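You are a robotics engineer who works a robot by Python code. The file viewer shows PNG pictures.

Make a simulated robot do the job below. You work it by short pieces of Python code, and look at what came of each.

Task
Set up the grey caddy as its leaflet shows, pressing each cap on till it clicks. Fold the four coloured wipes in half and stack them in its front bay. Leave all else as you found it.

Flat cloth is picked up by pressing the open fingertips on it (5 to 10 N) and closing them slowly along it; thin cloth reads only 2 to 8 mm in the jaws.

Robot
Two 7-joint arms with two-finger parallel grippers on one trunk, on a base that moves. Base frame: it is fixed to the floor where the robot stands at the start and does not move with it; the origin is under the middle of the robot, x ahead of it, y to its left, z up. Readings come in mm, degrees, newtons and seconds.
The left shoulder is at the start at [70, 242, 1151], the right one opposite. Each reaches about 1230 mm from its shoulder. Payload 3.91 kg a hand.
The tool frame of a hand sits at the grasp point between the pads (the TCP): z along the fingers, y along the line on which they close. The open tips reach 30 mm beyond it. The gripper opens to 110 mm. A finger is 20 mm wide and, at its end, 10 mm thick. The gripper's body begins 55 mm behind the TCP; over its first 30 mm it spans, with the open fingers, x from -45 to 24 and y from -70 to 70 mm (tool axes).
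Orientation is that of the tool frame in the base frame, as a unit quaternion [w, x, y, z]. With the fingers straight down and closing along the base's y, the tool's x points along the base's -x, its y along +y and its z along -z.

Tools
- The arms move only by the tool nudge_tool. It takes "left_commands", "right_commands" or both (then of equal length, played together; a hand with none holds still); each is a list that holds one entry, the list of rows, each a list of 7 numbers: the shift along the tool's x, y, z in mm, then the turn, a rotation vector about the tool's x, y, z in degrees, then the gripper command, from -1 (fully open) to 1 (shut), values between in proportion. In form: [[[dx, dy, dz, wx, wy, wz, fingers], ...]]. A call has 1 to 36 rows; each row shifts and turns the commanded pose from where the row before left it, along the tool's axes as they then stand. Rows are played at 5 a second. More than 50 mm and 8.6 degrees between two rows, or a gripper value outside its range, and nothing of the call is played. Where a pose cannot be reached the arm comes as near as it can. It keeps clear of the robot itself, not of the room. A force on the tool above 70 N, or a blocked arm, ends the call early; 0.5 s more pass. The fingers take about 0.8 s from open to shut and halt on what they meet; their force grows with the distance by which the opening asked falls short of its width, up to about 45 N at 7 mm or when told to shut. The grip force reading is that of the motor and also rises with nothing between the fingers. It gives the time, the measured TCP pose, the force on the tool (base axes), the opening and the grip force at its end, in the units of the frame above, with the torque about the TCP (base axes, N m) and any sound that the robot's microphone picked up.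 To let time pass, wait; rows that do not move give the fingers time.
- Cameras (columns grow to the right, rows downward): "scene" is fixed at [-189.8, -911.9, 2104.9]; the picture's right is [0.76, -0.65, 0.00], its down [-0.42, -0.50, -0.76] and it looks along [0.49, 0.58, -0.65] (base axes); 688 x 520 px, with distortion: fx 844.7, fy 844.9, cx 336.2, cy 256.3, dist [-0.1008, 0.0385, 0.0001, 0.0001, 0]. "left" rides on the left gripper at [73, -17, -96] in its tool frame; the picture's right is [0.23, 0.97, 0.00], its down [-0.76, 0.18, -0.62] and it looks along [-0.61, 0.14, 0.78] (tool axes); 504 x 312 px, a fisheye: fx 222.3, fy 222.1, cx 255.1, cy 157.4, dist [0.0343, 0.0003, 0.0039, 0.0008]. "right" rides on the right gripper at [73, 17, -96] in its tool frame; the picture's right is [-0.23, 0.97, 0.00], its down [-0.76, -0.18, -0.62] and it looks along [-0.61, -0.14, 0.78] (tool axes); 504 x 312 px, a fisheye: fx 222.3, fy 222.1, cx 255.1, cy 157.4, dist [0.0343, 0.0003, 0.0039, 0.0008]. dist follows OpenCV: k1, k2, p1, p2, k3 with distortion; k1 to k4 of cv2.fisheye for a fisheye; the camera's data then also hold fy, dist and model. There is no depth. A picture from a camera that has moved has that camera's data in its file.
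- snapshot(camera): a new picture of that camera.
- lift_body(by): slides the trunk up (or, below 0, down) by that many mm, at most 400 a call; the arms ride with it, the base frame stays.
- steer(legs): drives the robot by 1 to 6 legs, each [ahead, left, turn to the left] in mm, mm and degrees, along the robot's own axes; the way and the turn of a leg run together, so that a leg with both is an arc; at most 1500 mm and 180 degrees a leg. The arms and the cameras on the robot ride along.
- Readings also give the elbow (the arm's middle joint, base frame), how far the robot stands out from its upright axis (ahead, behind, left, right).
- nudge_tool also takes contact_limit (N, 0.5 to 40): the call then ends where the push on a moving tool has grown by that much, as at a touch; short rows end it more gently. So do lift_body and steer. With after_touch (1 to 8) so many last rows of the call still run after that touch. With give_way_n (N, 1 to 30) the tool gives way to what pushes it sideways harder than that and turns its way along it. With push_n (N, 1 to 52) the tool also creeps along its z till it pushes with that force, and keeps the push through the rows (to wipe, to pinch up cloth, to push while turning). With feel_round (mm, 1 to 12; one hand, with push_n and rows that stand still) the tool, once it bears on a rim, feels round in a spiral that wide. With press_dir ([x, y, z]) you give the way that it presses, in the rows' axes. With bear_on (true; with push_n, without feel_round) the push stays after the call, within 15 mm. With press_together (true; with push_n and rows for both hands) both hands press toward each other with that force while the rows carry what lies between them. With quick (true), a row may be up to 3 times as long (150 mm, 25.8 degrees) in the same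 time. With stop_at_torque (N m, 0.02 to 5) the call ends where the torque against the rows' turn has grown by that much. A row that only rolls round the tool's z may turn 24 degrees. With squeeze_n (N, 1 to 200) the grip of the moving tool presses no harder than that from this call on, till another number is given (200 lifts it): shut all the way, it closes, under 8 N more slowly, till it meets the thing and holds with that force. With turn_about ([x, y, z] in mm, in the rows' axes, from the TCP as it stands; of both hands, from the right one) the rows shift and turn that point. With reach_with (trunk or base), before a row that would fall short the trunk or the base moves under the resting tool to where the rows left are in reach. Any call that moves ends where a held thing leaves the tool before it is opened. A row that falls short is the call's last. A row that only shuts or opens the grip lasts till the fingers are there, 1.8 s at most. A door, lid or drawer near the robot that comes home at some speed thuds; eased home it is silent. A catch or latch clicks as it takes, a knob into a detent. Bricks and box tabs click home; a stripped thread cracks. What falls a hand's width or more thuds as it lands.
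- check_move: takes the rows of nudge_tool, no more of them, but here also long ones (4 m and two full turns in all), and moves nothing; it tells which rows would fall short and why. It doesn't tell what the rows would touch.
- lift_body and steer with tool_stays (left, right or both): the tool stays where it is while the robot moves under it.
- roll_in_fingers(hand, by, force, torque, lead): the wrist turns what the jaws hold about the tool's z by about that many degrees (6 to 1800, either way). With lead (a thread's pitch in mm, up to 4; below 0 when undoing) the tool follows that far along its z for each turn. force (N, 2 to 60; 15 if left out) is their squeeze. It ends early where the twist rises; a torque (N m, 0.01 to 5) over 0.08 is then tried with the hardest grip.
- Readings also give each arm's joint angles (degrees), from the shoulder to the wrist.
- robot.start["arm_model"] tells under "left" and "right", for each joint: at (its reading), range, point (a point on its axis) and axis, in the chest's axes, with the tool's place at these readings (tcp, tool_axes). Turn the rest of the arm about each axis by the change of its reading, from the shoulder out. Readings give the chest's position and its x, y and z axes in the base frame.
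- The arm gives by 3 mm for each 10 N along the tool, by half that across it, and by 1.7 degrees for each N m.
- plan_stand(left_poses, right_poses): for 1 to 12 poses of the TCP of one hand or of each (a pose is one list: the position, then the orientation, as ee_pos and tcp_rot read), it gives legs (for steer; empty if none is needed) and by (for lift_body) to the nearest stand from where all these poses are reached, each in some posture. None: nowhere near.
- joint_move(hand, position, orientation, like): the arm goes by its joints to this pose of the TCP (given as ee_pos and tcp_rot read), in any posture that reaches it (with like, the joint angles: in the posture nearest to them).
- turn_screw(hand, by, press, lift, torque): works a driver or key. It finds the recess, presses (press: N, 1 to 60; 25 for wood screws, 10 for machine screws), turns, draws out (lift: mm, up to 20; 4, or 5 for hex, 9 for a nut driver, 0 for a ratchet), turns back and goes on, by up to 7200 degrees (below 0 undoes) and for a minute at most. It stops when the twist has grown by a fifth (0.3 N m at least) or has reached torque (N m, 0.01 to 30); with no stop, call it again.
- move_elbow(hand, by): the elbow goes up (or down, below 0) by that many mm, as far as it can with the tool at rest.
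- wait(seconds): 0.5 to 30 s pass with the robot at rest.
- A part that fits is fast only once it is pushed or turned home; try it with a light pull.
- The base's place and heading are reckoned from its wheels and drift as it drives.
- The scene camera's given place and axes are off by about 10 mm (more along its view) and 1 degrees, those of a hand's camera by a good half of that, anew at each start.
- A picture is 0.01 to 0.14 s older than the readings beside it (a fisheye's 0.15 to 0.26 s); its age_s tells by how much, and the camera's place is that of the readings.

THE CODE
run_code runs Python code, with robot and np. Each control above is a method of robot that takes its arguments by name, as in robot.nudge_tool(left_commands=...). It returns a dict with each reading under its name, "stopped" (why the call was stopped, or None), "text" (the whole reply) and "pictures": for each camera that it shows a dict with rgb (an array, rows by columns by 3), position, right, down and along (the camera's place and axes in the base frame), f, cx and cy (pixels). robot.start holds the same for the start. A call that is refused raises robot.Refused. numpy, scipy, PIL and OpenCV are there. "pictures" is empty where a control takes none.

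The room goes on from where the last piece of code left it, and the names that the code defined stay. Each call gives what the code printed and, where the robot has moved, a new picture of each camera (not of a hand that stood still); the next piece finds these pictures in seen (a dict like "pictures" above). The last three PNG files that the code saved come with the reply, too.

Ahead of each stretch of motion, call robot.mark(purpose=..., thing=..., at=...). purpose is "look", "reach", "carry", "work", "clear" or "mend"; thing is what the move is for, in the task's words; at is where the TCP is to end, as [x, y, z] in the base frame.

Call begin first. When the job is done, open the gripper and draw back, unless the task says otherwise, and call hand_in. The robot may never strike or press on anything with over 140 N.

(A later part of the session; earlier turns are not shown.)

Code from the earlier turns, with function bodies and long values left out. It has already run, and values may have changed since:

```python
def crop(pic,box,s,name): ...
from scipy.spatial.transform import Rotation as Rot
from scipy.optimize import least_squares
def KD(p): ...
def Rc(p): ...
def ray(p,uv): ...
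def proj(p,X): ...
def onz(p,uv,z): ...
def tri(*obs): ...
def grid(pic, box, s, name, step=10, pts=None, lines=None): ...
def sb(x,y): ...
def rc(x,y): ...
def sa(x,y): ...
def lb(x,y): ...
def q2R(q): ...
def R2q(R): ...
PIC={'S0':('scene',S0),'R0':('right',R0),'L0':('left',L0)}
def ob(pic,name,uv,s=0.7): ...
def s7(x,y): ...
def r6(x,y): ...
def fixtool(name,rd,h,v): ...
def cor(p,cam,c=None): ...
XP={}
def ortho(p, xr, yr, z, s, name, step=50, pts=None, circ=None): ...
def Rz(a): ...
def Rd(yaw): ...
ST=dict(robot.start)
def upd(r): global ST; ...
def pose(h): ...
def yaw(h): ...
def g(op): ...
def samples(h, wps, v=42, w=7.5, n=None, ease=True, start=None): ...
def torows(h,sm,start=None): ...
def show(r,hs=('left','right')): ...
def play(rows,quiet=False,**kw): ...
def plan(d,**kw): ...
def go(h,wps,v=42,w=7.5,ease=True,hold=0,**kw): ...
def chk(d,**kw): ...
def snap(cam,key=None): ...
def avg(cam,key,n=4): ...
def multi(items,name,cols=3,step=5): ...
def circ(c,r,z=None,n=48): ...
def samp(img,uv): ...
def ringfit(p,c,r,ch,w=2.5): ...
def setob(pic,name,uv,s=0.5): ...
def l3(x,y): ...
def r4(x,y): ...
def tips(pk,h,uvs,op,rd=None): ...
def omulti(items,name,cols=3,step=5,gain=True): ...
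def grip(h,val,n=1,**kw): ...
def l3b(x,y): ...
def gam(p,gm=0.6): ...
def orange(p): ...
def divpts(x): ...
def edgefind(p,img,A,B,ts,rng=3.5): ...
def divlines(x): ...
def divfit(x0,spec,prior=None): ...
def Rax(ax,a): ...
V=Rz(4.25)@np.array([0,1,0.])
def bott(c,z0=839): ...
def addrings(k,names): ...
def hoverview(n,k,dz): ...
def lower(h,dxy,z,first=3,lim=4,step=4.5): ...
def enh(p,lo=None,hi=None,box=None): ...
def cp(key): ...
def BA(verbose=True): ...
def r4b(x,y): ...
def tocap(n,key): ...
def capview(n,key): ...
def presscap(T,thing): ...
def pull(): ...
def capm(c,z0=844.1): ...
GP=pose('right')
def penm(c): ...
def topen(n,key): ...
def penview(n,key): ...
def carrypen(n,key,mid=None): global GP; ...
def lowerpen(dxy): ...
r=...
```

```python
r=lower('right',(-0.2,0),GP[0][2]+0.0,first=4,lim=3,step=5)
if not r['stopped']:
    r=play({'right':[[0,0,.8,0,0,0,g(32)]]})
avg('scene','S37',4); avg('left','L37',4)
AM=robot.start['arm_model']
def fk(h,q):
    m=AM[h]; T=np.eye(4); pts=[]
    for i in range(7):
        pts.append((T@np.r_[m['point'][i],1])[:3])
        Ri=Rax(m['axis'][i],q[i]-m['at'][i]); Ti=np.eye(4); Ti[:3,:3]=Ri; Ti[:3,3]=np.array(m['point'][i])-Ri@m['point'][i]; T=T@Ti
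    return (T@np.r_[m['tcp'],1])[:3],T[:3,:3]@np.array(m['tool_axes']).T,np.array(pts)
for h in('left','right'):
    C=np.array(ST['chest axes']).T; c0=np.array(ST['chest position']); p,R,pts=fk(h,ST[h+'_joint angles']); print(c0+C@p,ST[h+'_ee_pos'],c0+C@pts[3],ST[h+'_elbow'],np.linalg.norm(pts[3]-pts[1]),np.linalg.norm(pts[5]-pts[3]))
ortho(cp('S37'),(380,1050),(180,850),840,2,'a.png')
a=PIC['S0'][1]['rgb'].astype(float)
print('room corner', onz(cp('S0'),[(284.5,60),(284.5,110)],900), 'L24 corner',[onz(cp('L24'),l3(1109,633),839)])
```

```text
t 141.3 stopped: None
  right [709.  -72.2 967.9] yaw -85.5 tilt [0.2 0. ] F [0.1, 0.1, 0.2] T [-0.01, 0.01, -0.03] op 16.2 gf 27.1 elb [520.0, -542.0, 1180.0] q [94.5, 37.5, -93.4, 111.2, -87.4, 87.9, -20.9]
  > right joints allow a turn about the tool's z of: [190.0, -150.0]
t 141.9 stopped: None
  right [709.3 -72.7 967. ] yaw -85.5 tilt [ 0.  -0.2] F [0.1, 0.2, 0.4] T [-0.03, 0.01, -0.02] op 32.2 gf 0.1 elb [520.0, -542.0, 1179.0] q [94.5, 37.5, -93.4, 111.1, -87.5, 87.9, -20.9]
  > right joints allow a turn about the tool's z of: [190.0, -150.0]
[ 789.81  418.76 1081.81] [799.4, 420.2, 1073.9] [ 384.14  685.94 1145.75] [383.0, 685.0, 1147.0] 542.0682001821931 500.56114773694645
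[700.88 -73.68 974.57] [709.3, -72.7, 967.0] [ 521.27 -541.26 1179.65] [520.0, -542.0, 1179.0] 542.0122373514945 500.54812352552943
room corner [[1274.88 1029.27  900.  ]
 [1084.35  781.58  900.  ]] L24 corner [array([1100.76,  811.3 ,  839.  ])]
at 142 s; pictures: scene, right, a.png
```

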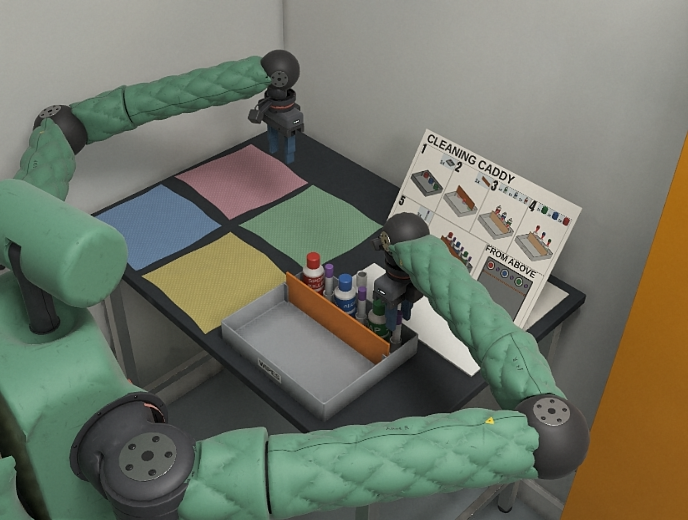

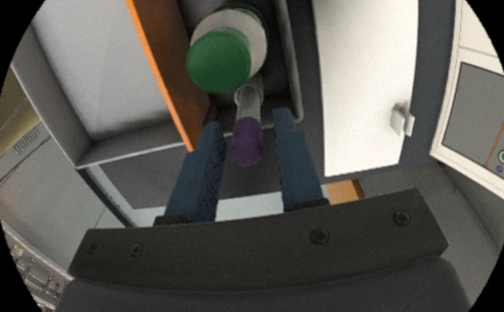

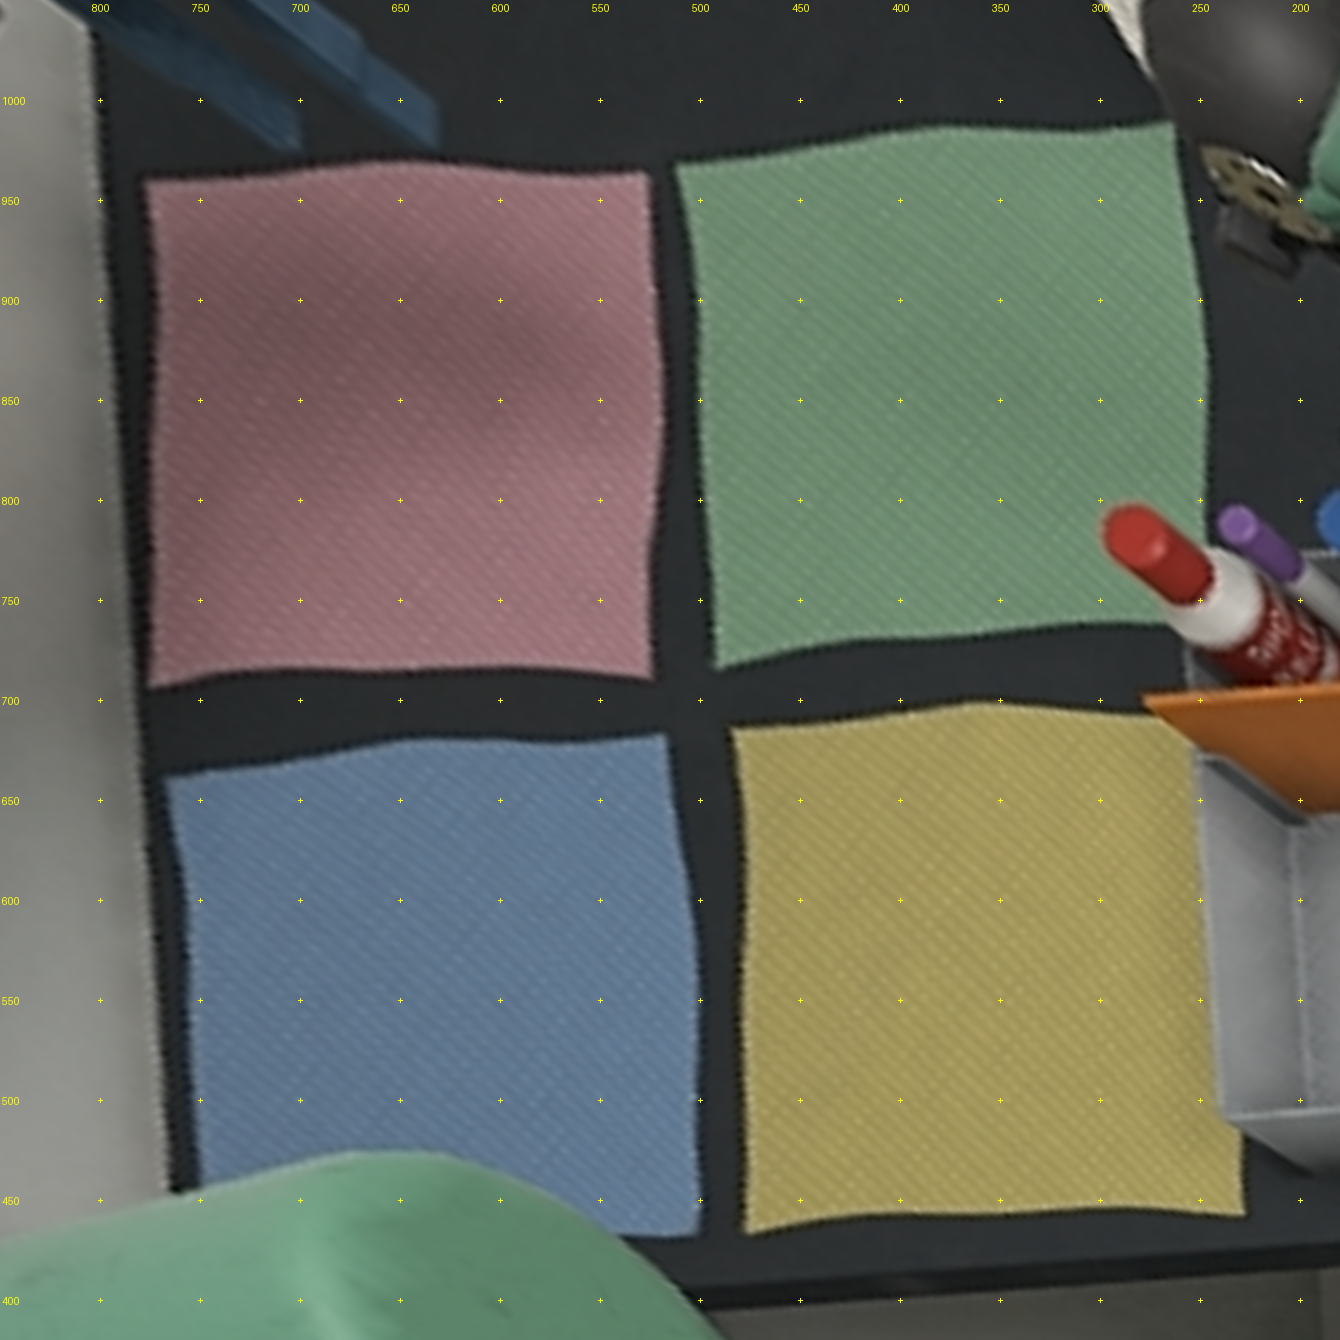

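```python
def ywall(x): return 788+(x-460)*0.073
def swivel(h,pts):
    s,e,w=pts[1],pts[3],pts[5]; a=(w-s)/np.linalg.norm(w-s); dn=np.array([0,0,-1.]); dn=dn-a*(dn@a); dn/=np.linalg.norm(dn)
    out=np.cross(a,dn)*(1 if h=='left' else -1); v=e-s; return np.degrees(np.arctan2(v@out,v@dn))
def ik(h,P,R,base,sw,q0):
    # base: x,y,heading,chest z
    C=Rz(base[2])@Rot.from_euler('y',0.53,degrees=True).as_matrix(); c0=np.array([base[0],base[1],base[3]])+Rz(base[2])@[11,0,0]
    Pc=C.T@(np.array(P)-c0)-[9,0,-8]; Rcc=C.T@R
    def res(q):
        p,Rr,pts=fk(h,q); return np.r_[p-Pc,Rot.from_matrix(Rr.T@Rcc).as_rotvec(degrees=True)*3,(swivel(h,pts)-sw)]
    s=least_squares(res,q0); pts=fk(h,s.x)[2]
    rg=np.array(AM[h]['range']); m=np.minimum(s.x-rg[:,0],rg[:,1]-s.x)
    return s.x,c0+pts@C.T,np.linalg.norm(s.fun),m.min()
for h in('left','right'): print(h,swivel(h,fk(h,ST[h+'_joint angles'])[2]))
WC={'yellow':(568,354),'green':(857,376),'blue':(552,632),'pink':(840,648),'bayback':(615,47),'bayfront':(505,40)}
def survey(base,swl,swr,yr=-266):
    print('base',base,swl,swr)
    for n,c in WC.items():
        for z in (869,1060):
            ql,pl,el,ml=ik('left',(c[0],c[1]+82,z),Rd(94),base,swl,[40,20,-30,100,20,-90,100])
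            qr,pr,er,mr=ik('right',(c[0],c[1]-88,z),Rd(yr),base,swr,[60,20,-60,100,-60,90,120])
            print(f'{n:9s}{z:5d} L',ql.round(0),'elb',pl[3].round(0),'wall %.0f'%(ywall(pl[3][0])-pl[3][1]),'m%.0f e%.0f'%(ml,el),' R',qr.round(0),pr[3].round(0),'m%.0f e%.0f'%(mr,er))
survey((100,180,0,1420),35,50)
survey((60,130,15,1400),35,50)
```

```text
left 78.99655518834943
right 93.32129604858682
base (100, 180, 0, 1420) 35 50
yellow     869 L [  -8.   29.  -17.  128.   27. -108.  126.] elb [138. 678. 944.] wall 87 m7 e0  R [  35.   21.  -77.  115. -140.  101.  169.] [ 475. -223. 1001.] m3 e0
yellow    1060 L [   6.   32.  -14.  141.   43. -130.  138.] elb [252. 697. 961.] wall 76 m-15 e0  R [  44.   17.  -69.  127. -126.  117.  178.] [ 547. -190. 1052.] m-6 e0
green      869 L [  22.   25.  -23.   94.   32. -104.  118.] elb [390. 636. 974.] wall 146 m11 e0  R [  45.   10.  -64.   81. -136.   95.  144.] [ 564. -124. 1053.] m20 e0
green     1060 L [  31.   27.  -22.  104.   41. -121.  124.] elb [ 454.  659. 1024.] wall 129 m-6 e0  R [  53.   11.  -59.   91. -128.  109.  150.] [ 613. -131. 1115.] m6 e0
blue       869 L [ -17.   24.   21.  119.   29. -108.   89.] elb [ 62. 652. 942.] wall 107 m7 e0  R [  43.   -8.  -87.   89. -137.   97.  178.] [ 537.   44. 1036.] m-6 e0
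blue      1060 L [  -9.   32.   26.  131.   44. -128.   99.] elb [131. 726. 974.] wall 38 m-13 e0  R [  51.  -11.  -79.   99. -127.  111.  185.] [ 585.   72. 1098.] m-13 e0
pink       869 L [  17.   32.   -2.   86.   32. -102.   94.] elb [337. 708. 992.] wall 71 m13 e0  R [  53.  -17.  -73.   50. -135.   86.  149.] [ 581.  130. 1124.] m6 e0
pink      1060 L [  24.   37.   -1.   97.   40. -119.  100.] elb [ 379.  750. 1044.] wall 32 m-4 e0  R [  61.  -15.  -67.   64. -130.  102.  155.] [ 624.  111. 1181.] m8 e0
bayback    869 L [  22.   18.  -58.  114.   30. -108.  159.] elb [385. 561. 943.] wall 222 m7 e0  R [   8.   40.  -36.  123. -143.  101.  134.] [ 258. -395. 1001.] m14 e0
bayback   1060 L [  32.   14.  -53.  125.   43. -127.  168.] elb [470. 523. 981.] wall 266 m-12 e0  R [  21.   42.  -32.  135. -126.  118.  145.] [ 346. -411. 1043.] m-3 e0
bayfront   869 L [  20.   21.  -67.  122.   28. -109.  169.] elb [357. 586. 939.] wall 195 m3 e0  R [  -5.   43.  -33.  133. -148.  100.  136.] [ 163. -417. 1010.] m11 e0
bayfront  1060 L [  29.   14.  -61.  135.   43. -129.  181.] elb [446. 525. 966.] wall 262 m-14 e0  R [   9.   45.  -28.  148. -128.  119.  149.] [ 265. -431. 1033.] m-4 e0
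base (60, 130, 15, 1400) 35 50
yellow     869 L [  10.   27.  -31.  118.   30. -110.  121.] elb [123. 633. 924.] wall 131 m5 e0  R [  32.   27.  -66.  117. -139.  103.  173.] [ 511. -228.  986.] m-1 e0
yellow    1060 L [  23.   27.  -29.  129.   45. -129.  131.] elb [224. 658. 962.] wall 113 m-14 e0  R [  42.   25.  -59.  127. -123.  118.  183.] [ 583. -186. 1039.] m-11 e0
green      869 L [  37.   15.  -37.   78.   32. -101.  111.] elb [369. 582. 999.] wall 200 m14 e0  R [  43.   20.  -55.   83. -135.   97.  148.] [ 588. -141. 1036.] m18 e0
green     1060 L [  46.   16.  -35.   88.   39. -117.  116.] elb [ 417.  607. 1055.] wall 178 m-2 e0  R [  52.   21.  -51.   93. -127.  111.  154.] [ 640. -142. 1101.] m4 e0
blue       869 L [   4.   30.   -2.  108.   32. -109.   90.] elb [ 63. 659. 935.] wall 100 m6 e0  R [  45.    1.  -77.   89. -136.   98.  181.] [ 559.   43. 1024.] m-9 e0
blue      1060 L [  14.   35.    0.  118.   44. -126.   99.] elb [125. 721. 983.] wall 42 m-11 e0  R [  53.   -1.  -70.   99. -126.  112.  187.] [ 604.   74. 1089.] m-15 e0
pink       869 L [ 38.  24. -23.  68.  33. -98.  89.] elb [ 336.  667. 1028.] wall 112 m17 e0  R [  55.   -6.  -65.   52. -134.   88.  151.] [ 601.  115. 1109.] m17 e0
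pink      1060 L [  45.   27.  -22.   79.   38. -114.   94.] elb [ 363.  705. 1083.] wall 76 m1 e0  R [  63.   -4.  -60.   64. -129.  103.  157.] [ 643.  102. 1169.] m12 e0
bayback    869 L [  29.   10.  -63.  106.   32. -109.  149.] elb [314. 511. 937.] wall 266 m6 e0  R [  -4.   41.  -19.  127. -142.  103.  139.] [ 288. -421.  985.] m12 e0
bayback   1060 L [  38.    5.  -57.  116.   43. -126.  157.] elb [396. 490. 985.] wall 294 m-11 e0  R [  10.   46.  -15.  138. -123.  120.  150.] [ 386. -429. 1028.] m-5 e0
bayfront   869 L [  25.   14.  -69.  117.   30. -110.  158.] elb [267. 540. 923.] wall 233 m5 e0  R [ -17.   42.  -17.  137. -148.  102.  142.] [ 200. -447.  996.] m7 e0
bayfront  1060 L [  34.    7.  -63.  128.   45. -129.  168.] elb [361. 500. 962.] wall 280 m-14 e0  R [  -2.   46.  -12.  151. -125.  121.  156.] [ 315. -450. 1018.] m-7 e0
at 142 s; pictures: none, as the robot has not moved
```

```python
def ikw(h,P,R,base,sw):
    q0={'left':[30,20,-30,100,30,-100,100] if sw<60 else ([90,40,-85,100,90,-90,100] if sw<110 else [140,30,-130,100,140,-70,100]),'right':[90,20,-90,100,90,-88,0]}[h]
    return ik(h,P,R,base,sw,q0)
def Rt(yw,tilt): return Rax(V,-tilt)@Rd(yw)   # tilt>0: fingers point forward
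POS=[('yellow',869,0),('green',869,0),('blue',869,0),('pink',869,0),('yellow',1050,0),('green',1010,0),('blue',1010,0),('pink',1010,0),('bayback',1050,0),('bayfront',875,0)]
def ev(base,sw,tilt=0):
    W=[];M=[];
    for n,z,_ in POS:
        c=WC[n]; q,p,e,m=ikw('left',(c[0],c[1]+80,z),Rt(94,tilt if z>900 else 0),base,sw); W.append(ywall(p[3][0])-p[3][1]); M.append(m if e<1 else -99)
    return np.array(W).round(0),np.array(M).round(0)
def evr(base,sw=90):
    M=[]
    for n,z,_ in POS:
        c=WC[n]; q,p,e,m=ikw('right',(c[0],c[1]-88,z),Rd(94),base,sw); M.append((m if e<1 else -99,q[3]))
    return np.array(M).round(0).T
import time; t0=time.time()
for base in [(100,180,0,1490),(150,100,10,1490),(100,80,20,1490),(180,60,10,1490)]:
    print(base,'R',*evr(base,70))
    for sw,tl in((20,15),(30,15),(40,0)): print('   ',sw,tl,*ev(base,sw,tl))
for base in [(100,100,0,1150),(100,20,15,1150),(150,0,10,1150),(100,20,15,1000),(100,20,15,1300)]:
    print(base,'R',*evr(base))
    for sw in(130,145,160): print('   ',sw,*ev(base,sw))
print(time.time()-t0)
```

```text
(100, 180, 0, 1490) R [32. 35. 14.  4. 19. 26. 15.  9. 13. 17.] [109.  75.  83.  40. 123.  86.  94.  57. 131. 127.]
    20 15 [193. 235. 223. 160. 180. 216. 210. 139. 294. 231.] [10. 13. 10. 15.  3. 12.  8. 15. -3.  9.]
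    30 15 [126. 183. 158. 111. 106. 155. 143.  82. 252. 200.] [13. 16. 12. 18.  3. 14. 12. 18. -2.  9.]
    40 0 [ 65. 135.  93.  64.  47. 113.  53.  32. 226. 180.] [17. 19. 16. 21. -3.  7.  2.  9. -1.  1.]
(150, 100, 10, 1490) R [31. 35. 14.  9. 19. 25. 15. 14.  4. 11.] [111.  82.  81.  46. 125.  93.  91.  61. 140. 133.]
    20 15 [281. 287. 283. 211. 265. 268. 267. 190. 321. 258.] [10. 13. 10. 17.  4. 12.  8. 16. -3.  9.]
    30 15 [210. 234. 223. 165. 187. 205. 205. 136. 271. 220.] [13. 16. 12. 19.  4. 15. 12. 19. -1. 12.]
    40 0 [144. 185. 162. 122. 113. 159. 120.  88. 242. 193.] [17. 19. 16. 22. -3.  7.  3. 10. -2.  7.]
(100, 80, 20, 1490) R [32. 35. 23. 18. 19. 25. 24. 23.  5. 12.] [111.  81.  81.  44. 124.  92.  91.  60. 139. 132.]
    20 15 [289. 311. 255. 220. 269. 288. 237. 197. 356. 309.] [ 9. 18. 11. 23.  3. 16. 10. 21.  0.  9.]
    30 15 [222. 267. 198. 185. 195. 233. 176. 150. 302. 263.] [12. 20. 13. 25.  7. 19. 14. 24.  2. 11.]
    40 0 [161. 226. 142. 152. 130. 197. 104. 117. 268. 226.] [16. 23. 17. 27. -2. 10.  4. 15. -1. 15.]
(180, 60, 10, 1490) R [32. 35.  9.  4. 19. 25. 10. 10.  3. 10.] [110.  82.  76.  42. 123.  93.  87.  58. 141. 134.]
    20 15 [339. 316. 326. 242. 323. 297. 308. 222. 331. 267.] [11. 12. 10. 16.  2. 12.  8. 15. -2. 11.]
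    30 15 [266. 260. 268. 196. 244. 233. 251. 169. 278. 226.] [13. 15. 13. 19.  2. 15. 12. 19. -1. 13.]
    40 0 [197. 209. 211. 153. 159. 182. 167. 118. 248. 196.] [17. 19. 16. 22. -3.  6.  3.  9. -3.  8.]
(100, 100, 0, 1150) R [22. 29.  5.  1. 20. 22.  5.  1.  8. -5.] [122.  87.  90.  52. 122.  87.  91.  52. 136. 149.]
    130 [ 14.  90. -61.  -8.  36.  94. -12.   9. 237. 329.] [-22.  -2. -71. -17. -25.  -4. -68. -23.  -6. -39.]
    145 [102. 164.  -3.  50. 130. 170.  60.  73. 305. 411.] [-30. -16. -67. -30. -32. -17. -68. -35.   3. -40.]
    160 [210. 254.  70. 121. 242. 260. 143. 148. 391. 505.] [ -36.  -27. -318.  -40.  -38.  -28.  -70.  -45.    2.  -39.]
(100, 20, 15, 1150) R [ 22.  29.  13.  11.  20.  22.  13.  12.   3. -10.] [122.  90.  87.  52. 122.  90.  87.  52. 141. 154.]
    130 [ 62. 152.   0.  70.  92. 158.  40.  84. 255. 298.] [ -8.   8. -32.   3.  -9.   8. -36.  -1.   6. -23.]
    145 [144. 218.  55. 118. 181. 226. 105. 136. 330. 387.] [-19.  -6. -40. -13. -19.  -6. -44. -16.  16. -23.]
    160 [245. 297. 124. 177. 287. 307. 182. 198. 424. 490.] [-27. -18. -47. -26. -28. -17. -50. -29.   7. -19.]
(150, 0, 10, 1150) R [ 23.  29.   3.   3.  20.  22.   3.   3.   1. -11.] [121.  91.  84.  50. 120.  91.  84.  51. 143. 155.]
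    130 [ 63. 140.  24.  66. 110. 150.  72.  84. 252. 317.] [-24.   1. -58.  -8. -27.  -1. -58. -13.   1. -33.]
    145 [143. 210.  72. 116. 202. 223. 133. 140. 330. 409.] [-32. -13. -58. -23. -34. -14. -61. -27.   8. -37.]
    160 [241. 296. 134. 178. 309. 311. 205. 206. 427. 515.] [-38. -24. -61. -35. -40. -25. -64. -38.   2. -94.]
(100, 20, 15, 1000) R [ 22.  22.  13.  12.  14.  14.  12.   9.  10. -10.] [122.  90.  87.  52. 116.  86.  83.  46. 134. 154.]
    130 [ 86. 158.  42.  85. 123. 176.  87. 110. 240. 252.] [ -9.   8. -37.  -1.  -7.   9. -36.  -2.  14.  -8.]
    145 [174. 226. 109. 138. 215. 242. 161. 163. 306. 328.] [-19.  -5. -44. -16. -18.  -5. -44. -17.  16.   1.]
    160 [279. 308. 185. 199. 321. 322. 243. 224. 392. 422.] [-28. -17. -50. -29. -27. -17. -51. -30.   7.   4.]
(100, 20, 15, 1300) R [28. 37. 11.  9. 22. 29. 13. 11.  2. -2.] [116.  85.  82.  44. 122.  90.  87.  52. 142. 146.]
    130 [ 54. 159. -25.  72.  66. 152.  -2.  70. 283. 339.] [ -4.   9. -18.   8.  -8.   8. -31.   3.  -5. -34.]
    145 [128. 220.  17. 113. 150. 217.  52. 118. 366. 436.] [-16.  -5. -30.  -8. -19.  -6. -39. -13.   1. -43.]
    160 [222. 294.  77. 165. 251. 297. 121. 176. 466. 544.] [-92. -17. -39. -22. -27. -18. -46. -26.   2. -57.]
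6.7088518142700195
at 142 s; pictures: none, as the robot has not moved
```

```python
robot.mark(purpose='clear',thing='pen',at=[709,-73,1297])
r=upd(robot.lift_body(by=330)); show(r)
print(ST['chest position'],ST['trunk travel left (down, up)'])
BS=np.array([100,80,0.]);BH=20
def torob(P): return Rz(-BH)@(np.array(P,float)-BS)
HL=torob((560,446,1075)); HR=torob((572,262,1075))
b0=(0.5,-1.5,0.1,ST['chest position'][2])
RH=Rz(-BH)@Rt(93,12)
ql,pl,e,m=ik('left',HL,RH,b0,32,[30,20,-30,100,30,-100,100]); print(HL,ql,pl[3],e,m)
qr,pr,e,m=ik('right',HR,RH,b0,70,[70,20,-80,100,70,-88,0]); print(HR,qr,pr[3],e,m)
```

```text
t 146.5 stopped: None
  left [ 800.2  420.2 1403.1] yaw -0.2 tilt [-0.1 -0.1] F [-0.1, 0.2, 0.0] T [-0.05, 0.0, 0.0] op 48.5 gf 0.1 elb [381.0, 686.0, 1477.0] q [88.7, 58.8, -74.4, 96.8, 90.8, -104.1, 37.8]
  right [ 709.5  -71.7 1296.3] yaw -85.5 tilt [ 0.  -0.2] F [0.0, 0.0, 0.5] T [0.0, -0.01, -0.01] op 32.2 gf 0.1 elb [520.0, -543.0, 1513.0] q [95.2, 37.6, -94.1, 111.6, -87.0, 87.4, -20.6]
[15.0, 2.8, 1473.5] [-922.0, 18.0]
[ 557.44  186.6  1075.  ] [  10.22   26.88  -22.68  132.6    30.18 -115.23  113.52] [190.61 472.42 999.65] 4.885888852018589e-13 -0.2322852927550798
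[ 505.78    9.59 1075.  ] [  57.12   29.28  -85.11  129.48   49.02 -103.2    21.57] [ 484.88 -476.15 1210.51] 3.835651461605233e-13 11.79838132922788
at 146 s; pictures: scene, right, left
```

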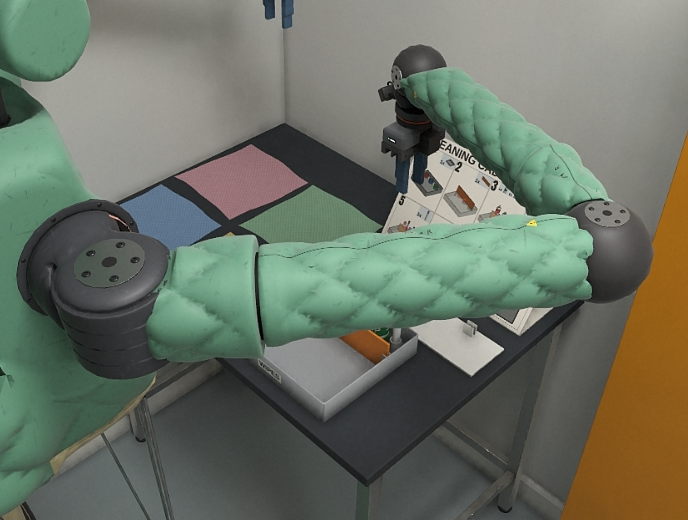

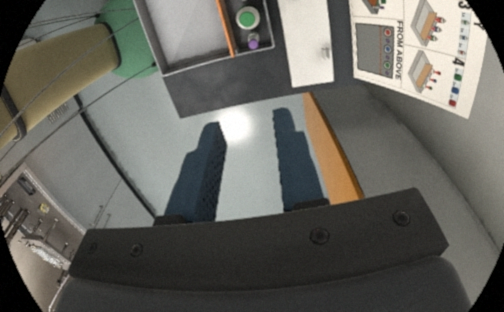

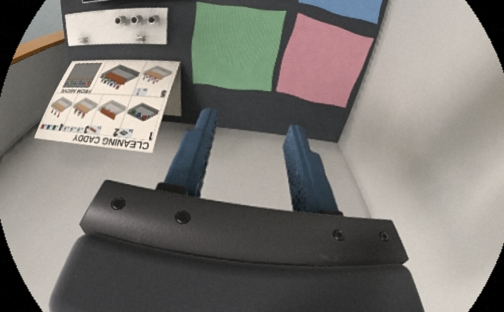

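```python
avg('right','R38',3); avg('scene','S38',3); avg('left','L38',3)
grid(gam(cp('R38'),.7),(0,0,260,260),5,'a.png',20,pts=[(0,0,0),(0,0,300),(270,0,0),(270,0,300),(0,-270,0),(0,0,800),(0,0,1100)])
grid(gam(cp('S38'),.7),(0,300,400,520),3,'b.png',20,pts=[(270,0,0),(270,0,300),(0,0,800),(0,0,1100),(370,80,0)])
print(ST['stands out'])
```

```text
[860.0, 270.0, 780.0, 620.0]
at 146 s; pictures: a.png, b.png
```

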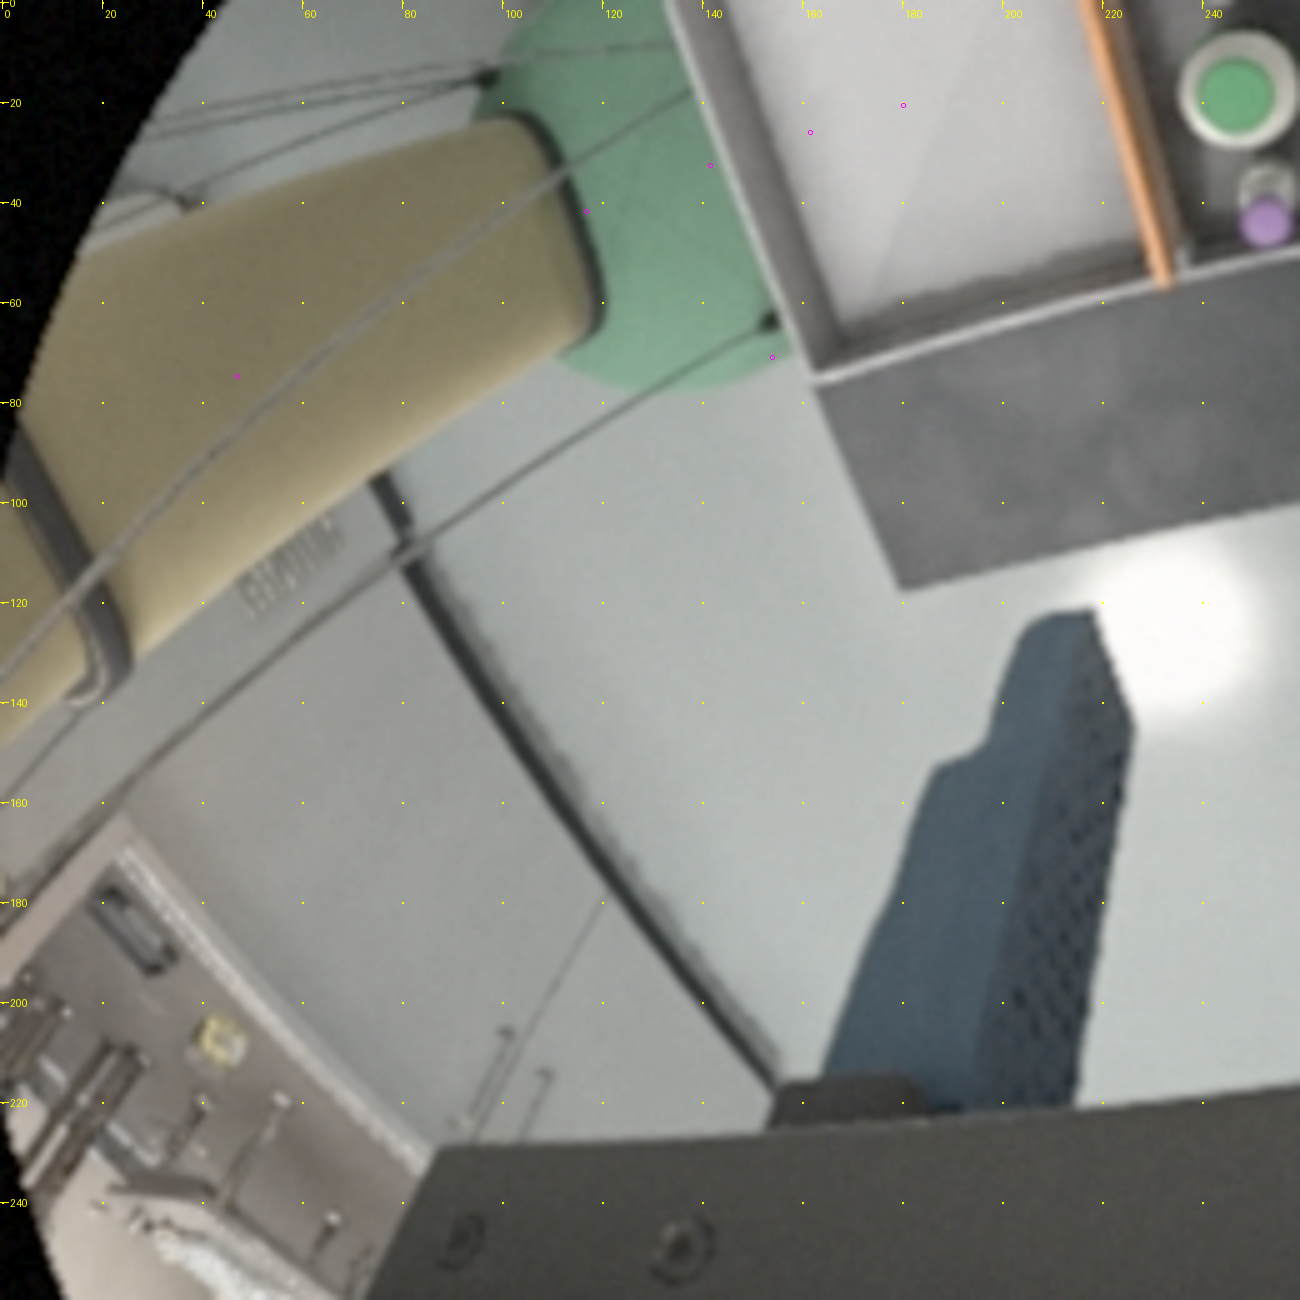

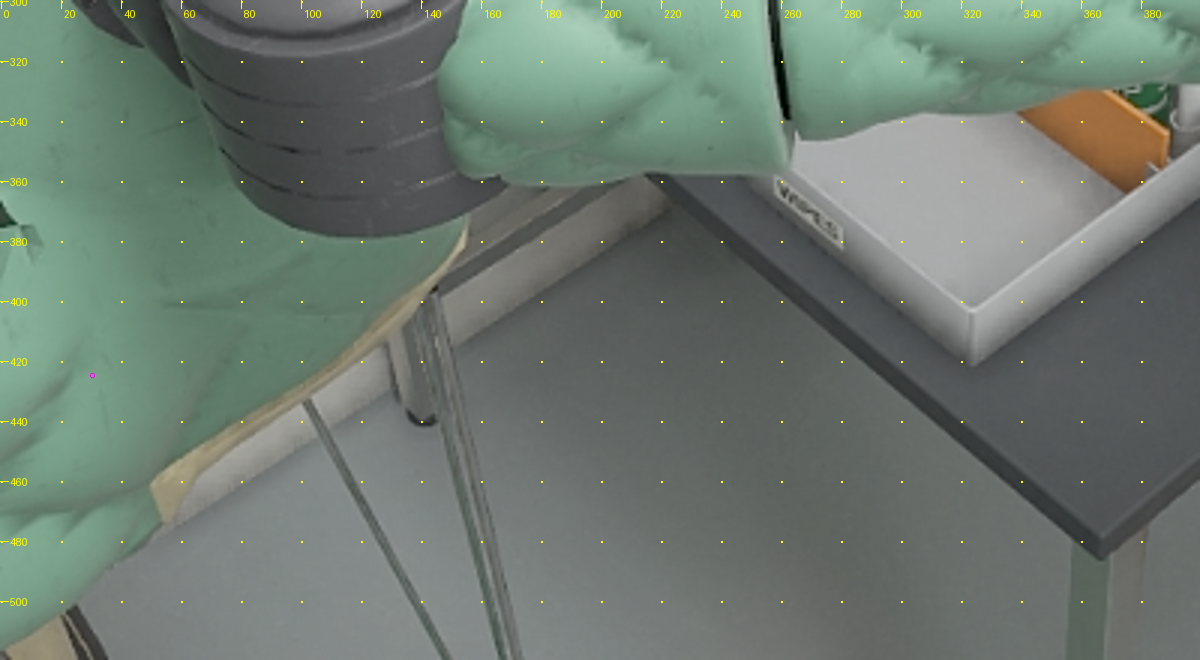

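```python
HL=torob((560,446,1045)); HR=torob((572,258,1045)); RH=Rz(-BH)@Rt(92,14)
ql,pl,e,m=ik('left',HL,RH,b0,30,[30,20,-30,100,30,-100,100]); print(HL,ql,pl[3],e,m)
qr,pr,e,m=ik('right',HR,RH,b0,70,[70,20,-80,100,70,-88,0]); print(HR,qr,pr[3],e,m)
robot.mark(purpose='reach',thing='yellow wipe',at=[572,262,870])
r=upd(robot.joint_move(hand='right',position=list(map(float,HR)),orientation=list(map(float,R2q(RH))),like=list(map(float,qr)))); show(r)
```

```text
[ 557.44  186.6  1045.  ] [   6.29   25.45  -21.5   131.54   25.73 -110.68  108.95] [158.69 460.79 987.26] 4.0056109119654796e-13 4.320151932980167
[ 504.41    5.83 1045.  ] [  55.27   29.75  -87.22  128.62   43.95 -101.91   22.03] [ 473.86 -480.13 1197.31] 2.681073945039623e-13 13.090200889289022
t 152.2 stopped: None
  left [ 799.9  420.2 1404. ] yaw -0.2 tilt [-0.1 -0.1] F [0.3, -0.1, 0.0] T [-0.01, 0.04, -0.01] op 48.5 gf 0.0 elb [383.0, 685.0, 1477.0] q [88.4, 58.6, -74.1, 96.7, 90.5, -104.2, 37.8]
  right [ 504.7    5.4 1046.1] yaw 72.3 tilt [13.2 -3.9] F [0.5, -0.4, 0.1] T [0.05, 0.05, 0.0] op 32.2 gf 0.0 elb [467.0, -484.0, 1196.0] q [54.6, 30.3, -87.0, 128.8, 42.9, -101.6, 21.2]
at 152 s; pictures: scene, right
```

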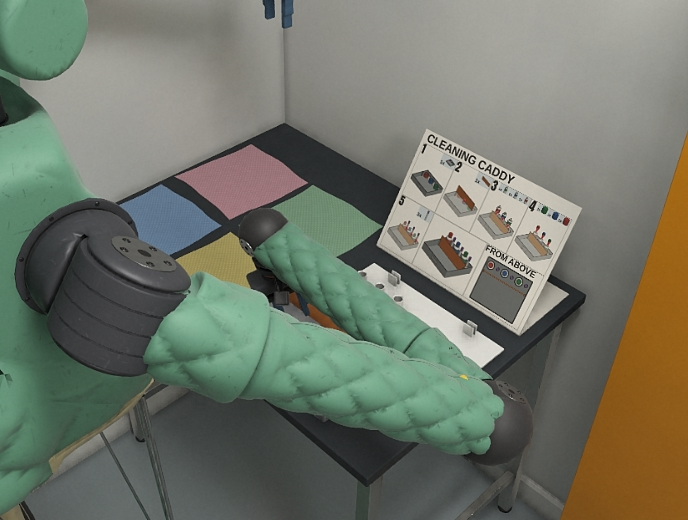

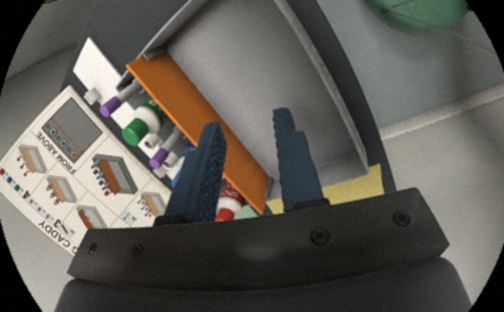

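```python
q0=np.array(ST['left_joint angles'])
for t in np.linspace(0,1,6):
    p,R,pts=fk('left',q0+(ql-q0)*t); print((pts[3]+[15,2,1473]).round(0),(p+[24,2,1460]).round(0))
r=upd(robot.joint_move(hand='left',position=list(map(float,HL)),orientation=list(map(float,R2q(RH))),like=list(map(float,ql)))); show(r)
if r['stopped'] is None and ST['left_elbow'][1]<500:
    r=upd(robot.steer(legs=[[112.5,63.0,20.0]])); show(r); print(ST['robot x, y, heading'],ST['stands out'])
```

```text
[ 387.  686. 1479.] [ 801.  418. 1405.]
[ 422.  649. 1383.] [ 790.  325. 1300.]
[ 420.  607. 1269.] [ 754.  247. 1210.]
[ 375.  562. 1155.] [ 701.  194. 1140.]
[ 288.  514. 1057.] [ 638.  173. 1087.]
[167. 464. 988.] [ 565.  189. 1045.]
t 157.5 stopped: None
  left [ 557.5  186.2 1045.1] yaw 71.9 tilt [13.4 -3.8] F [0.1, -0.1, 0.0] T [-0.02, 0.02, 0.01] op 48.5 gf 0.1 elb [223.0, 582.0, 1082.0] q [17.3, 41.3, -38.4, 131.1, 36.8, -99.7, 126.3]
  right [ 504.9    5.6 1046.1] yaw 72.3 tilt [13.2 -3.9] F [0.5, 0.2, 0.2] T [-0.03, 0.05, -0.01] op 32.2 gf 0.1 elb [465.0, -482.0, 1193.0] q [54.1, 30.1, -86.4, 128.4, 42.8, -101.9, 20.7]
at 158 s; pictures: scene, left
```

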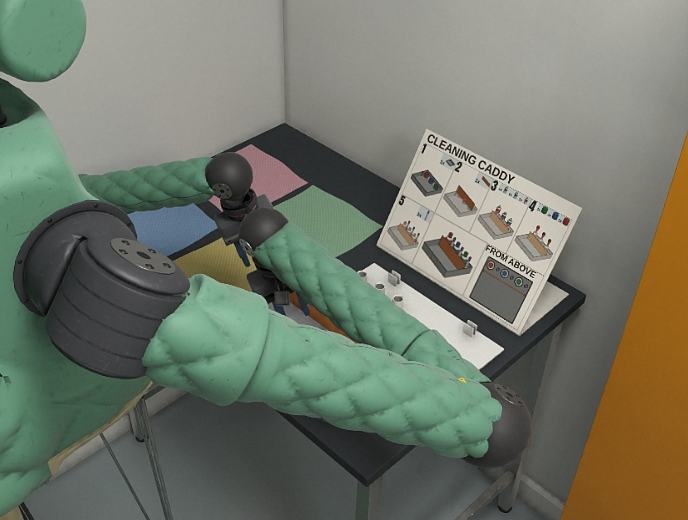

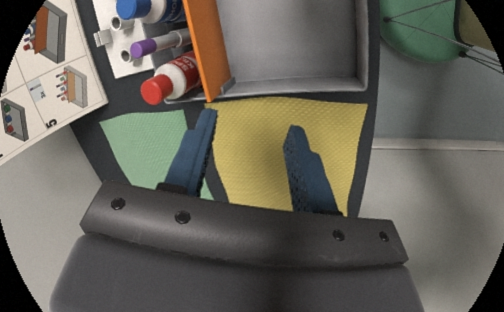

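```python
r=upd(robot.move_elbow(hand='left',by=-90)); show(r,('left',))
e=Rz(20)@np.array(ST['left_elbow'])+BS; print('after drive',e,ywall(e[0])-e[1],'swivel',swivel('left',fk('left',ST['left_joint angles'])[2]))
if ywall(e[0])-e[1]>130:
    r=upd(robot.steer(legs=[[112.5,63.0,20.0]])); show(r); print(ST['robot x, y, heading'],ST['stands out'])
```

```text
t 158.8 stopped: None
  left [ 557.3  185.7 1045.3] yaw 71.9 tilt [13.3 -3.8] F [0.1, 0.0, -0.1] T [-0.03, 0.0, 0.0] op 48.5 gf 0.0 elb [163.0, 477.0, 997.0] q [7.0, 27.2, -23.4, 131.0, 26.6, -108.8, 110.8]
after drive [ 90.03 583.98 997.  ] 177.00925560702615 swivel 32.24906903022825
t 160.5 stopped: None
  left [ 555.4  444.6 1047.2] yaw 91.9 tilt [13.9  1.1] F [0.2, -0.2, 0.2] T [-0.02, 0.01, 0.0] op 48.5 gf 0.1 elb [87.0, 586.0, 997.0] q [7.1, 27.3, -23.7, 131.3, 26.4, -109.0, 111.0]
  right [ 568.   256.2 1046.7] yaw 92.3 tilt [13.8  1.1] F [0.4, 0.0, 0.3] T [0.01, 0.04, 0.0] op 32.2 gf 0.0 elb [699.0, -213.0, 1193.0] q [54.0, 30.3, -86.5, 128.6, 42.6, -101.9, 20.7]
[96.9, 80.1, 20.1] [600.0, 270.0, 570.0, 560.0]
at 161 s; pictures: scene, right, left
```

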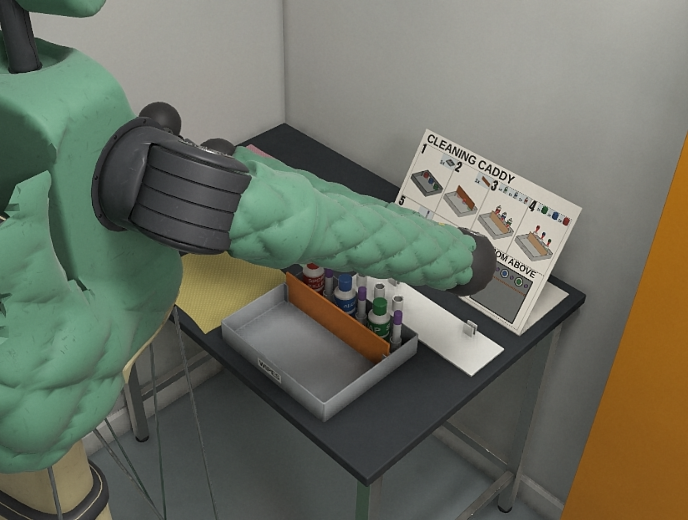

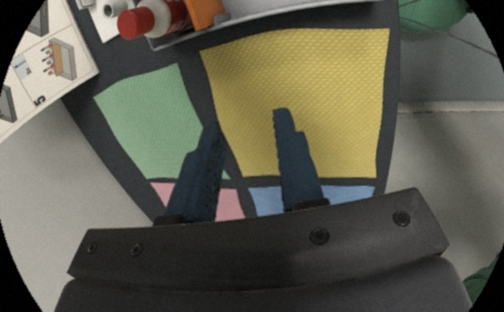

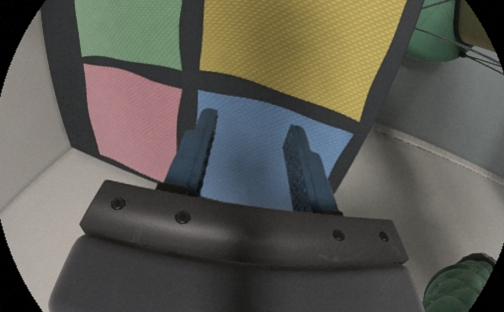

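```python
r=upd(robot.wait(seconds=0.5))
avg('right','R40',3); avg('left','L40',3); avg('scene','S40',3)
K=[XP[n] for n in('y','y3','g','g3','g4','g2','p','p2','p3','p4','b','b2','cadBL','cadFL')]
ortho(cp('R40'),(380,1050),(150,700),840,1.6,'a.png',pts=K)
ortho(cp('L40'),(380,1050),(350,850),840,1.6,'b.png',pts=K)
def mask(a,name):
    a=a.astype(float); R_,G_,B_=a[...,0],a[...,1],a[...,2]; s=R_+G_+B_+1
    return {'yellow':((R_-B_)/s>.075)&((G_-B_)/s>.065)&(s>200),'green':((G_-R_)/s>.04)&((G_-B_)/s>.04)&(s>200),'pink':((R_-G_)/s>.06)&(np.abs(G_-B_)/s<.04)&(s>200),'blue':((B_-R_)/s>.07)&(s>230)}[name]
from scipy.ndimage import label
def midline(key,name,ys_,c=None):
    c=c or WC[name]; a,xs,ys=ortho(cp(key),(c[0]-150,c[0]+150),(c[1]-150,c[1]+150),840,2,None); m=mask(a,name)
    out=[]
    for y in ys_:
        j=np.argmin(abs(ys-y)); k=np.where(m[:,j])[0]
        if len(k): out.append((y,xs[k[-1]],xs[k[0]],(xs[k[-1]]+xs[k[0]])/2,xs[k[0]]-xs[k[-1]]))
    print(key,name); print(np.array(out))
    i=np.argmin(abs(xs-c[0])); k=np.where(m[i])[0]; print(' y range at middle',ys[k[-1]],ys[k[0]])
midline('R40','yellow',range(250,480,35)); midline('S0','yellow',range(285,480,35)); midline('S0','green',range(270,500,35)); midline('S37','pink',range(545,770,35));midline('L40','blue',range(527,760,35))
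```

```text
R40 yellow
[[250.   444.5  695.   569.75 250.5 ]
 [285.   447.   694.5  570.75 247.5 ]
 [320.   446.5  698.   572.25 251.5 ]
 [355.   443.5  701.   572.25 257.5 ]
 [390.   443.5  697.5  570.5  254.  ]
 [425.   443.   692.5  567.75 249.5 ]
 [460.   436.5  689.5  563.   253.  ]]
 y range at middle 226.5 380.0
S0 yellow
[[285.   446.5  693.   569.75 246.5 ]
 [320.   445.5  696.   570.75 250.5 ]
 [355.   443.   699.   571.   256.  ]
 [390.   443.   695.   569.   252.  ]
 [425.   442.   690.   566.   248.  ]
 [460.   436.5  688.   562.25 251.5 ]]
 y range at middle 247.0 480.0
S0 green
[[270.   738.5  989.   863.75 250.5 ]
 [305.   738.5  984.5  861.5  246.  ]
 [340.   735.5  985.   860.25 249.5 ]
 [375.   732.   987.   859.5  255.  ]
 [410.   731.   983.5  857.25 252.5 ]
 [445.   726.5  977.   851.75 250.5 ]
 [480.   719.   971.5  845.25 252.5 ]]
 y range at middle 246.0 501.0
S37 pink
[[545.   713.   963.5  838.25 250.5 ]
 [580.   716.   964.   840.   248.  ]
 [615.   716.5  967.5  842.   251.  ]
 [650.   715.   969.5  842.25 254.5 ]
 [685.   716.   967.   841.5  251.  ]
 [720.   715.5  962.   838.75 246.5 ]
 [755.   710.5  960.   835.25 249.5 ]]
 y range at middle 517.5 772.5
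L40 blue
[[527.   433.5  684.5  559.   251.  ]
 [562.   434.   681.   557.5  247.  ]
 [597.   430.5  643.5  537.   213.  ]
 [632.   493.5  646.   569.75 152.5 ]
 [667.   476.5  647.5  562.   171.  ]
 [702.   458.5  651.   554.75 192.5 ]
 [737.   547.5  653.   600.25 105.5 ]]
 y range at middle 502.5 738.5
at 161 s; pictures: scene, a.png, b.png
```

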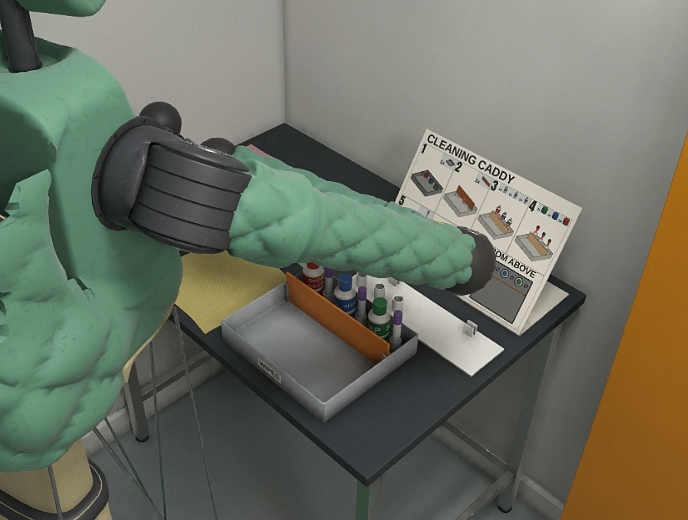

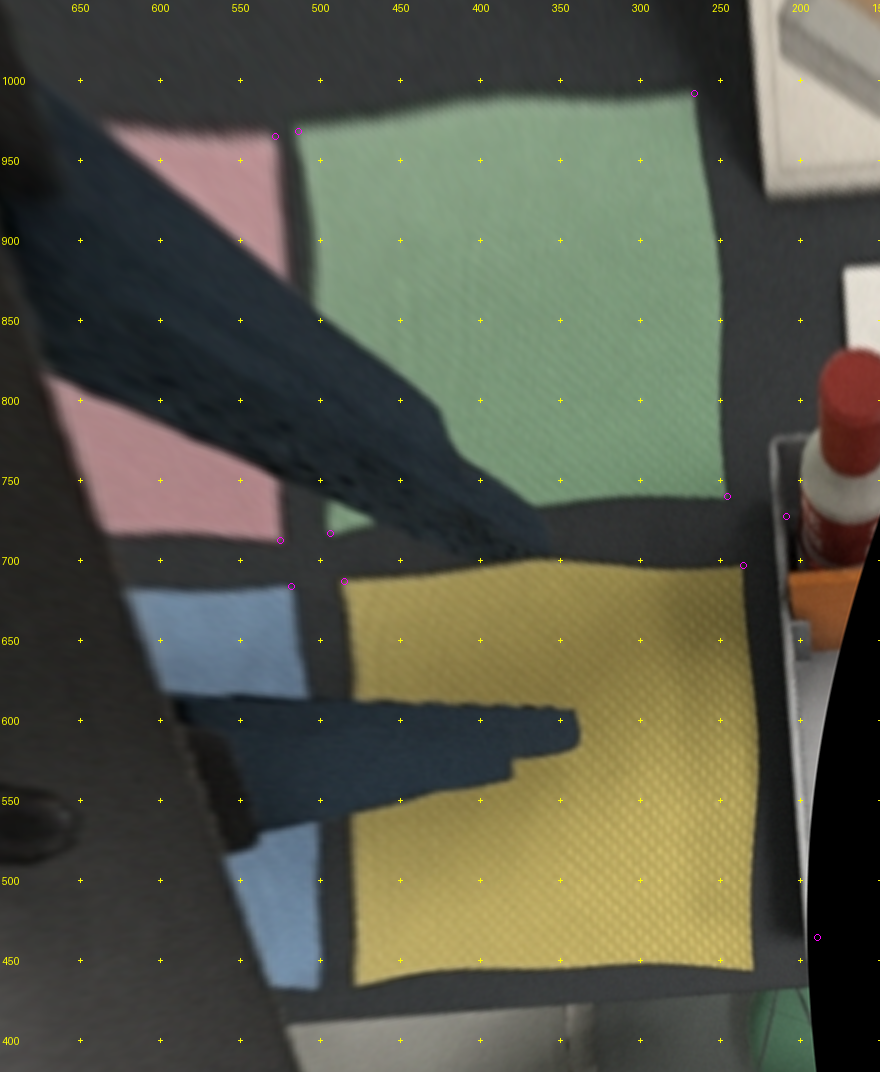

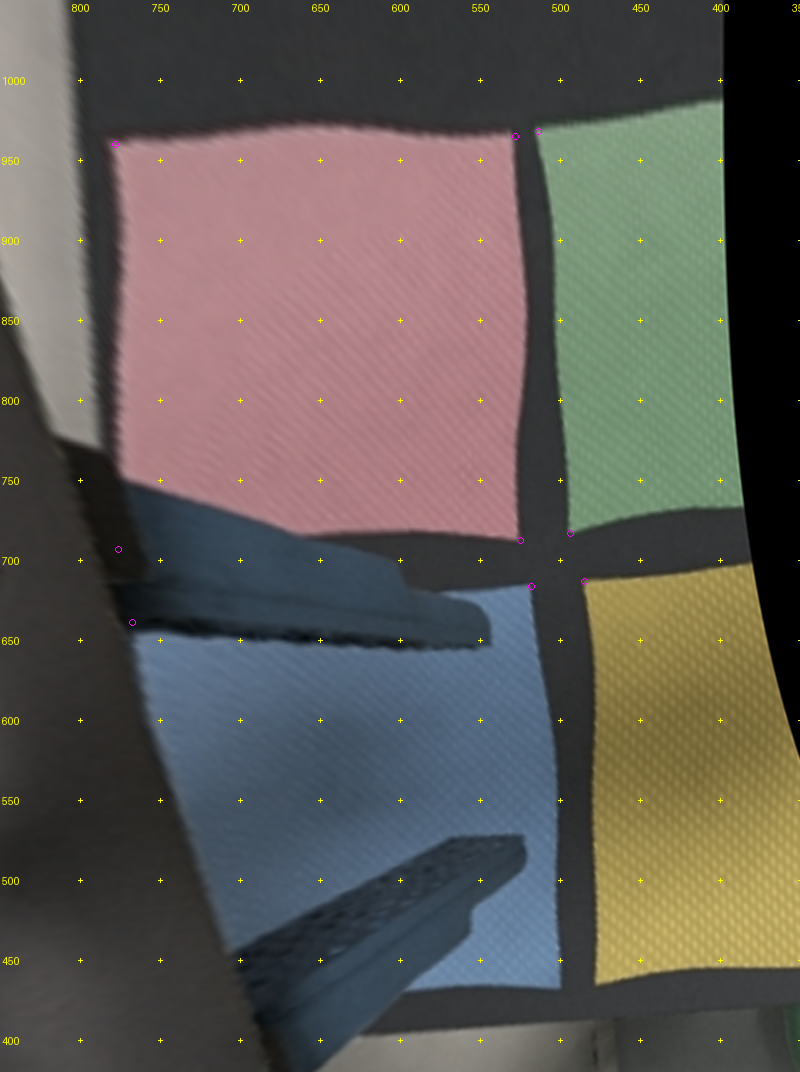

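```python
OP=50
A=np.array([565.2,445,0]);B=np.array([570.3,261,0]); YW=91.6
robot.mark(purpose='reach',thing='yellow wipe',at=[570,261,870])
D={'left':[(A+[0,0,930],YW,g(OP)),(A+[0,0,879],YW)],'right':[(B+[0,0,930],YW,g(OP)),(B+[0,0,879],YW)]}
rows=plan(D,v=34); c=robot.check_move(left_commands=[rows['left']],right_commands=[rows['right']]); print(len(rows['left']),c['text'])
if 'every row' in c['text']:
    r=play(rows,squeeze_n=200)
    r=play({h:[[0,0,0,0,0,0,g(OP)]]*7 for h in('left','right')},push_n=7)
```

```text
7 every row is in reach
t 163.7 stopped: None
  left [565.2 445.7 878.8] yaw 91.5 tilt [ 0.  -0.2] F [0.3, -0.1, 0.3] T [-0.01, 0.02, 0.01] op 48.5 gf 0.1 elb [95.0, 624.0, 1020.0] q [10.4, 32.1, -37.3, 113.3, 32.0, -99.5, 115.2]
  right [569.6 262.1 878.4] yaw 91.6 tilt [ 0.2 -0.2] F [0.2, 0.3, 0.6] T [-0.03, 0.02, -0.02] op 49.2 gf 0.1 elb [652.0, -229.0, 1133.0] q [44.9, 30.2, -88.1, 112.7, 45.5, -86.1, 12.0]
  > left joints allow a turn about the tool's z of: [320.0, -100.0]
  > right joints allow a turn about the tool's z of: [220.0, -220.0]
t 165.2 stopped: None
  left [565.3 446.2 871.3] yaw 91.5 tilt [ 0. -0.] F [-1.7, 0.0, 7.3] T [0.02, 0.03, 0.01] op 48.5 gf 0.2 elb [94.0, 623.0, 1019.0] q [10.3, 31.9, -37.4, 112.4, 31.6, -98.7, 114.8]
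  right [569.9 262.5 871.3] yaw 91.6 tilt [ 0.1 -0.1] F [2.0, 0.5, 9.9] T [-0.1, 0.14, 0.0] op 49.2 gf 0.1 elb [650.0, -229.0, 1131.0] q [44.6, 30.0, -88.1, 111.8, 45.3, -85.5, 11.5]
  > left_mean force: [-0.23, 0.19, 3.29]
  > right_mean force: [0.96, 0.46, 3.57]
  > left joints allow a turn about the tool's z of: [320.0, -100.0]
  > right joints allow a turn about the tool's z of: [220.0, -220.0]
at 165 s; pictures: scene, right, left
```

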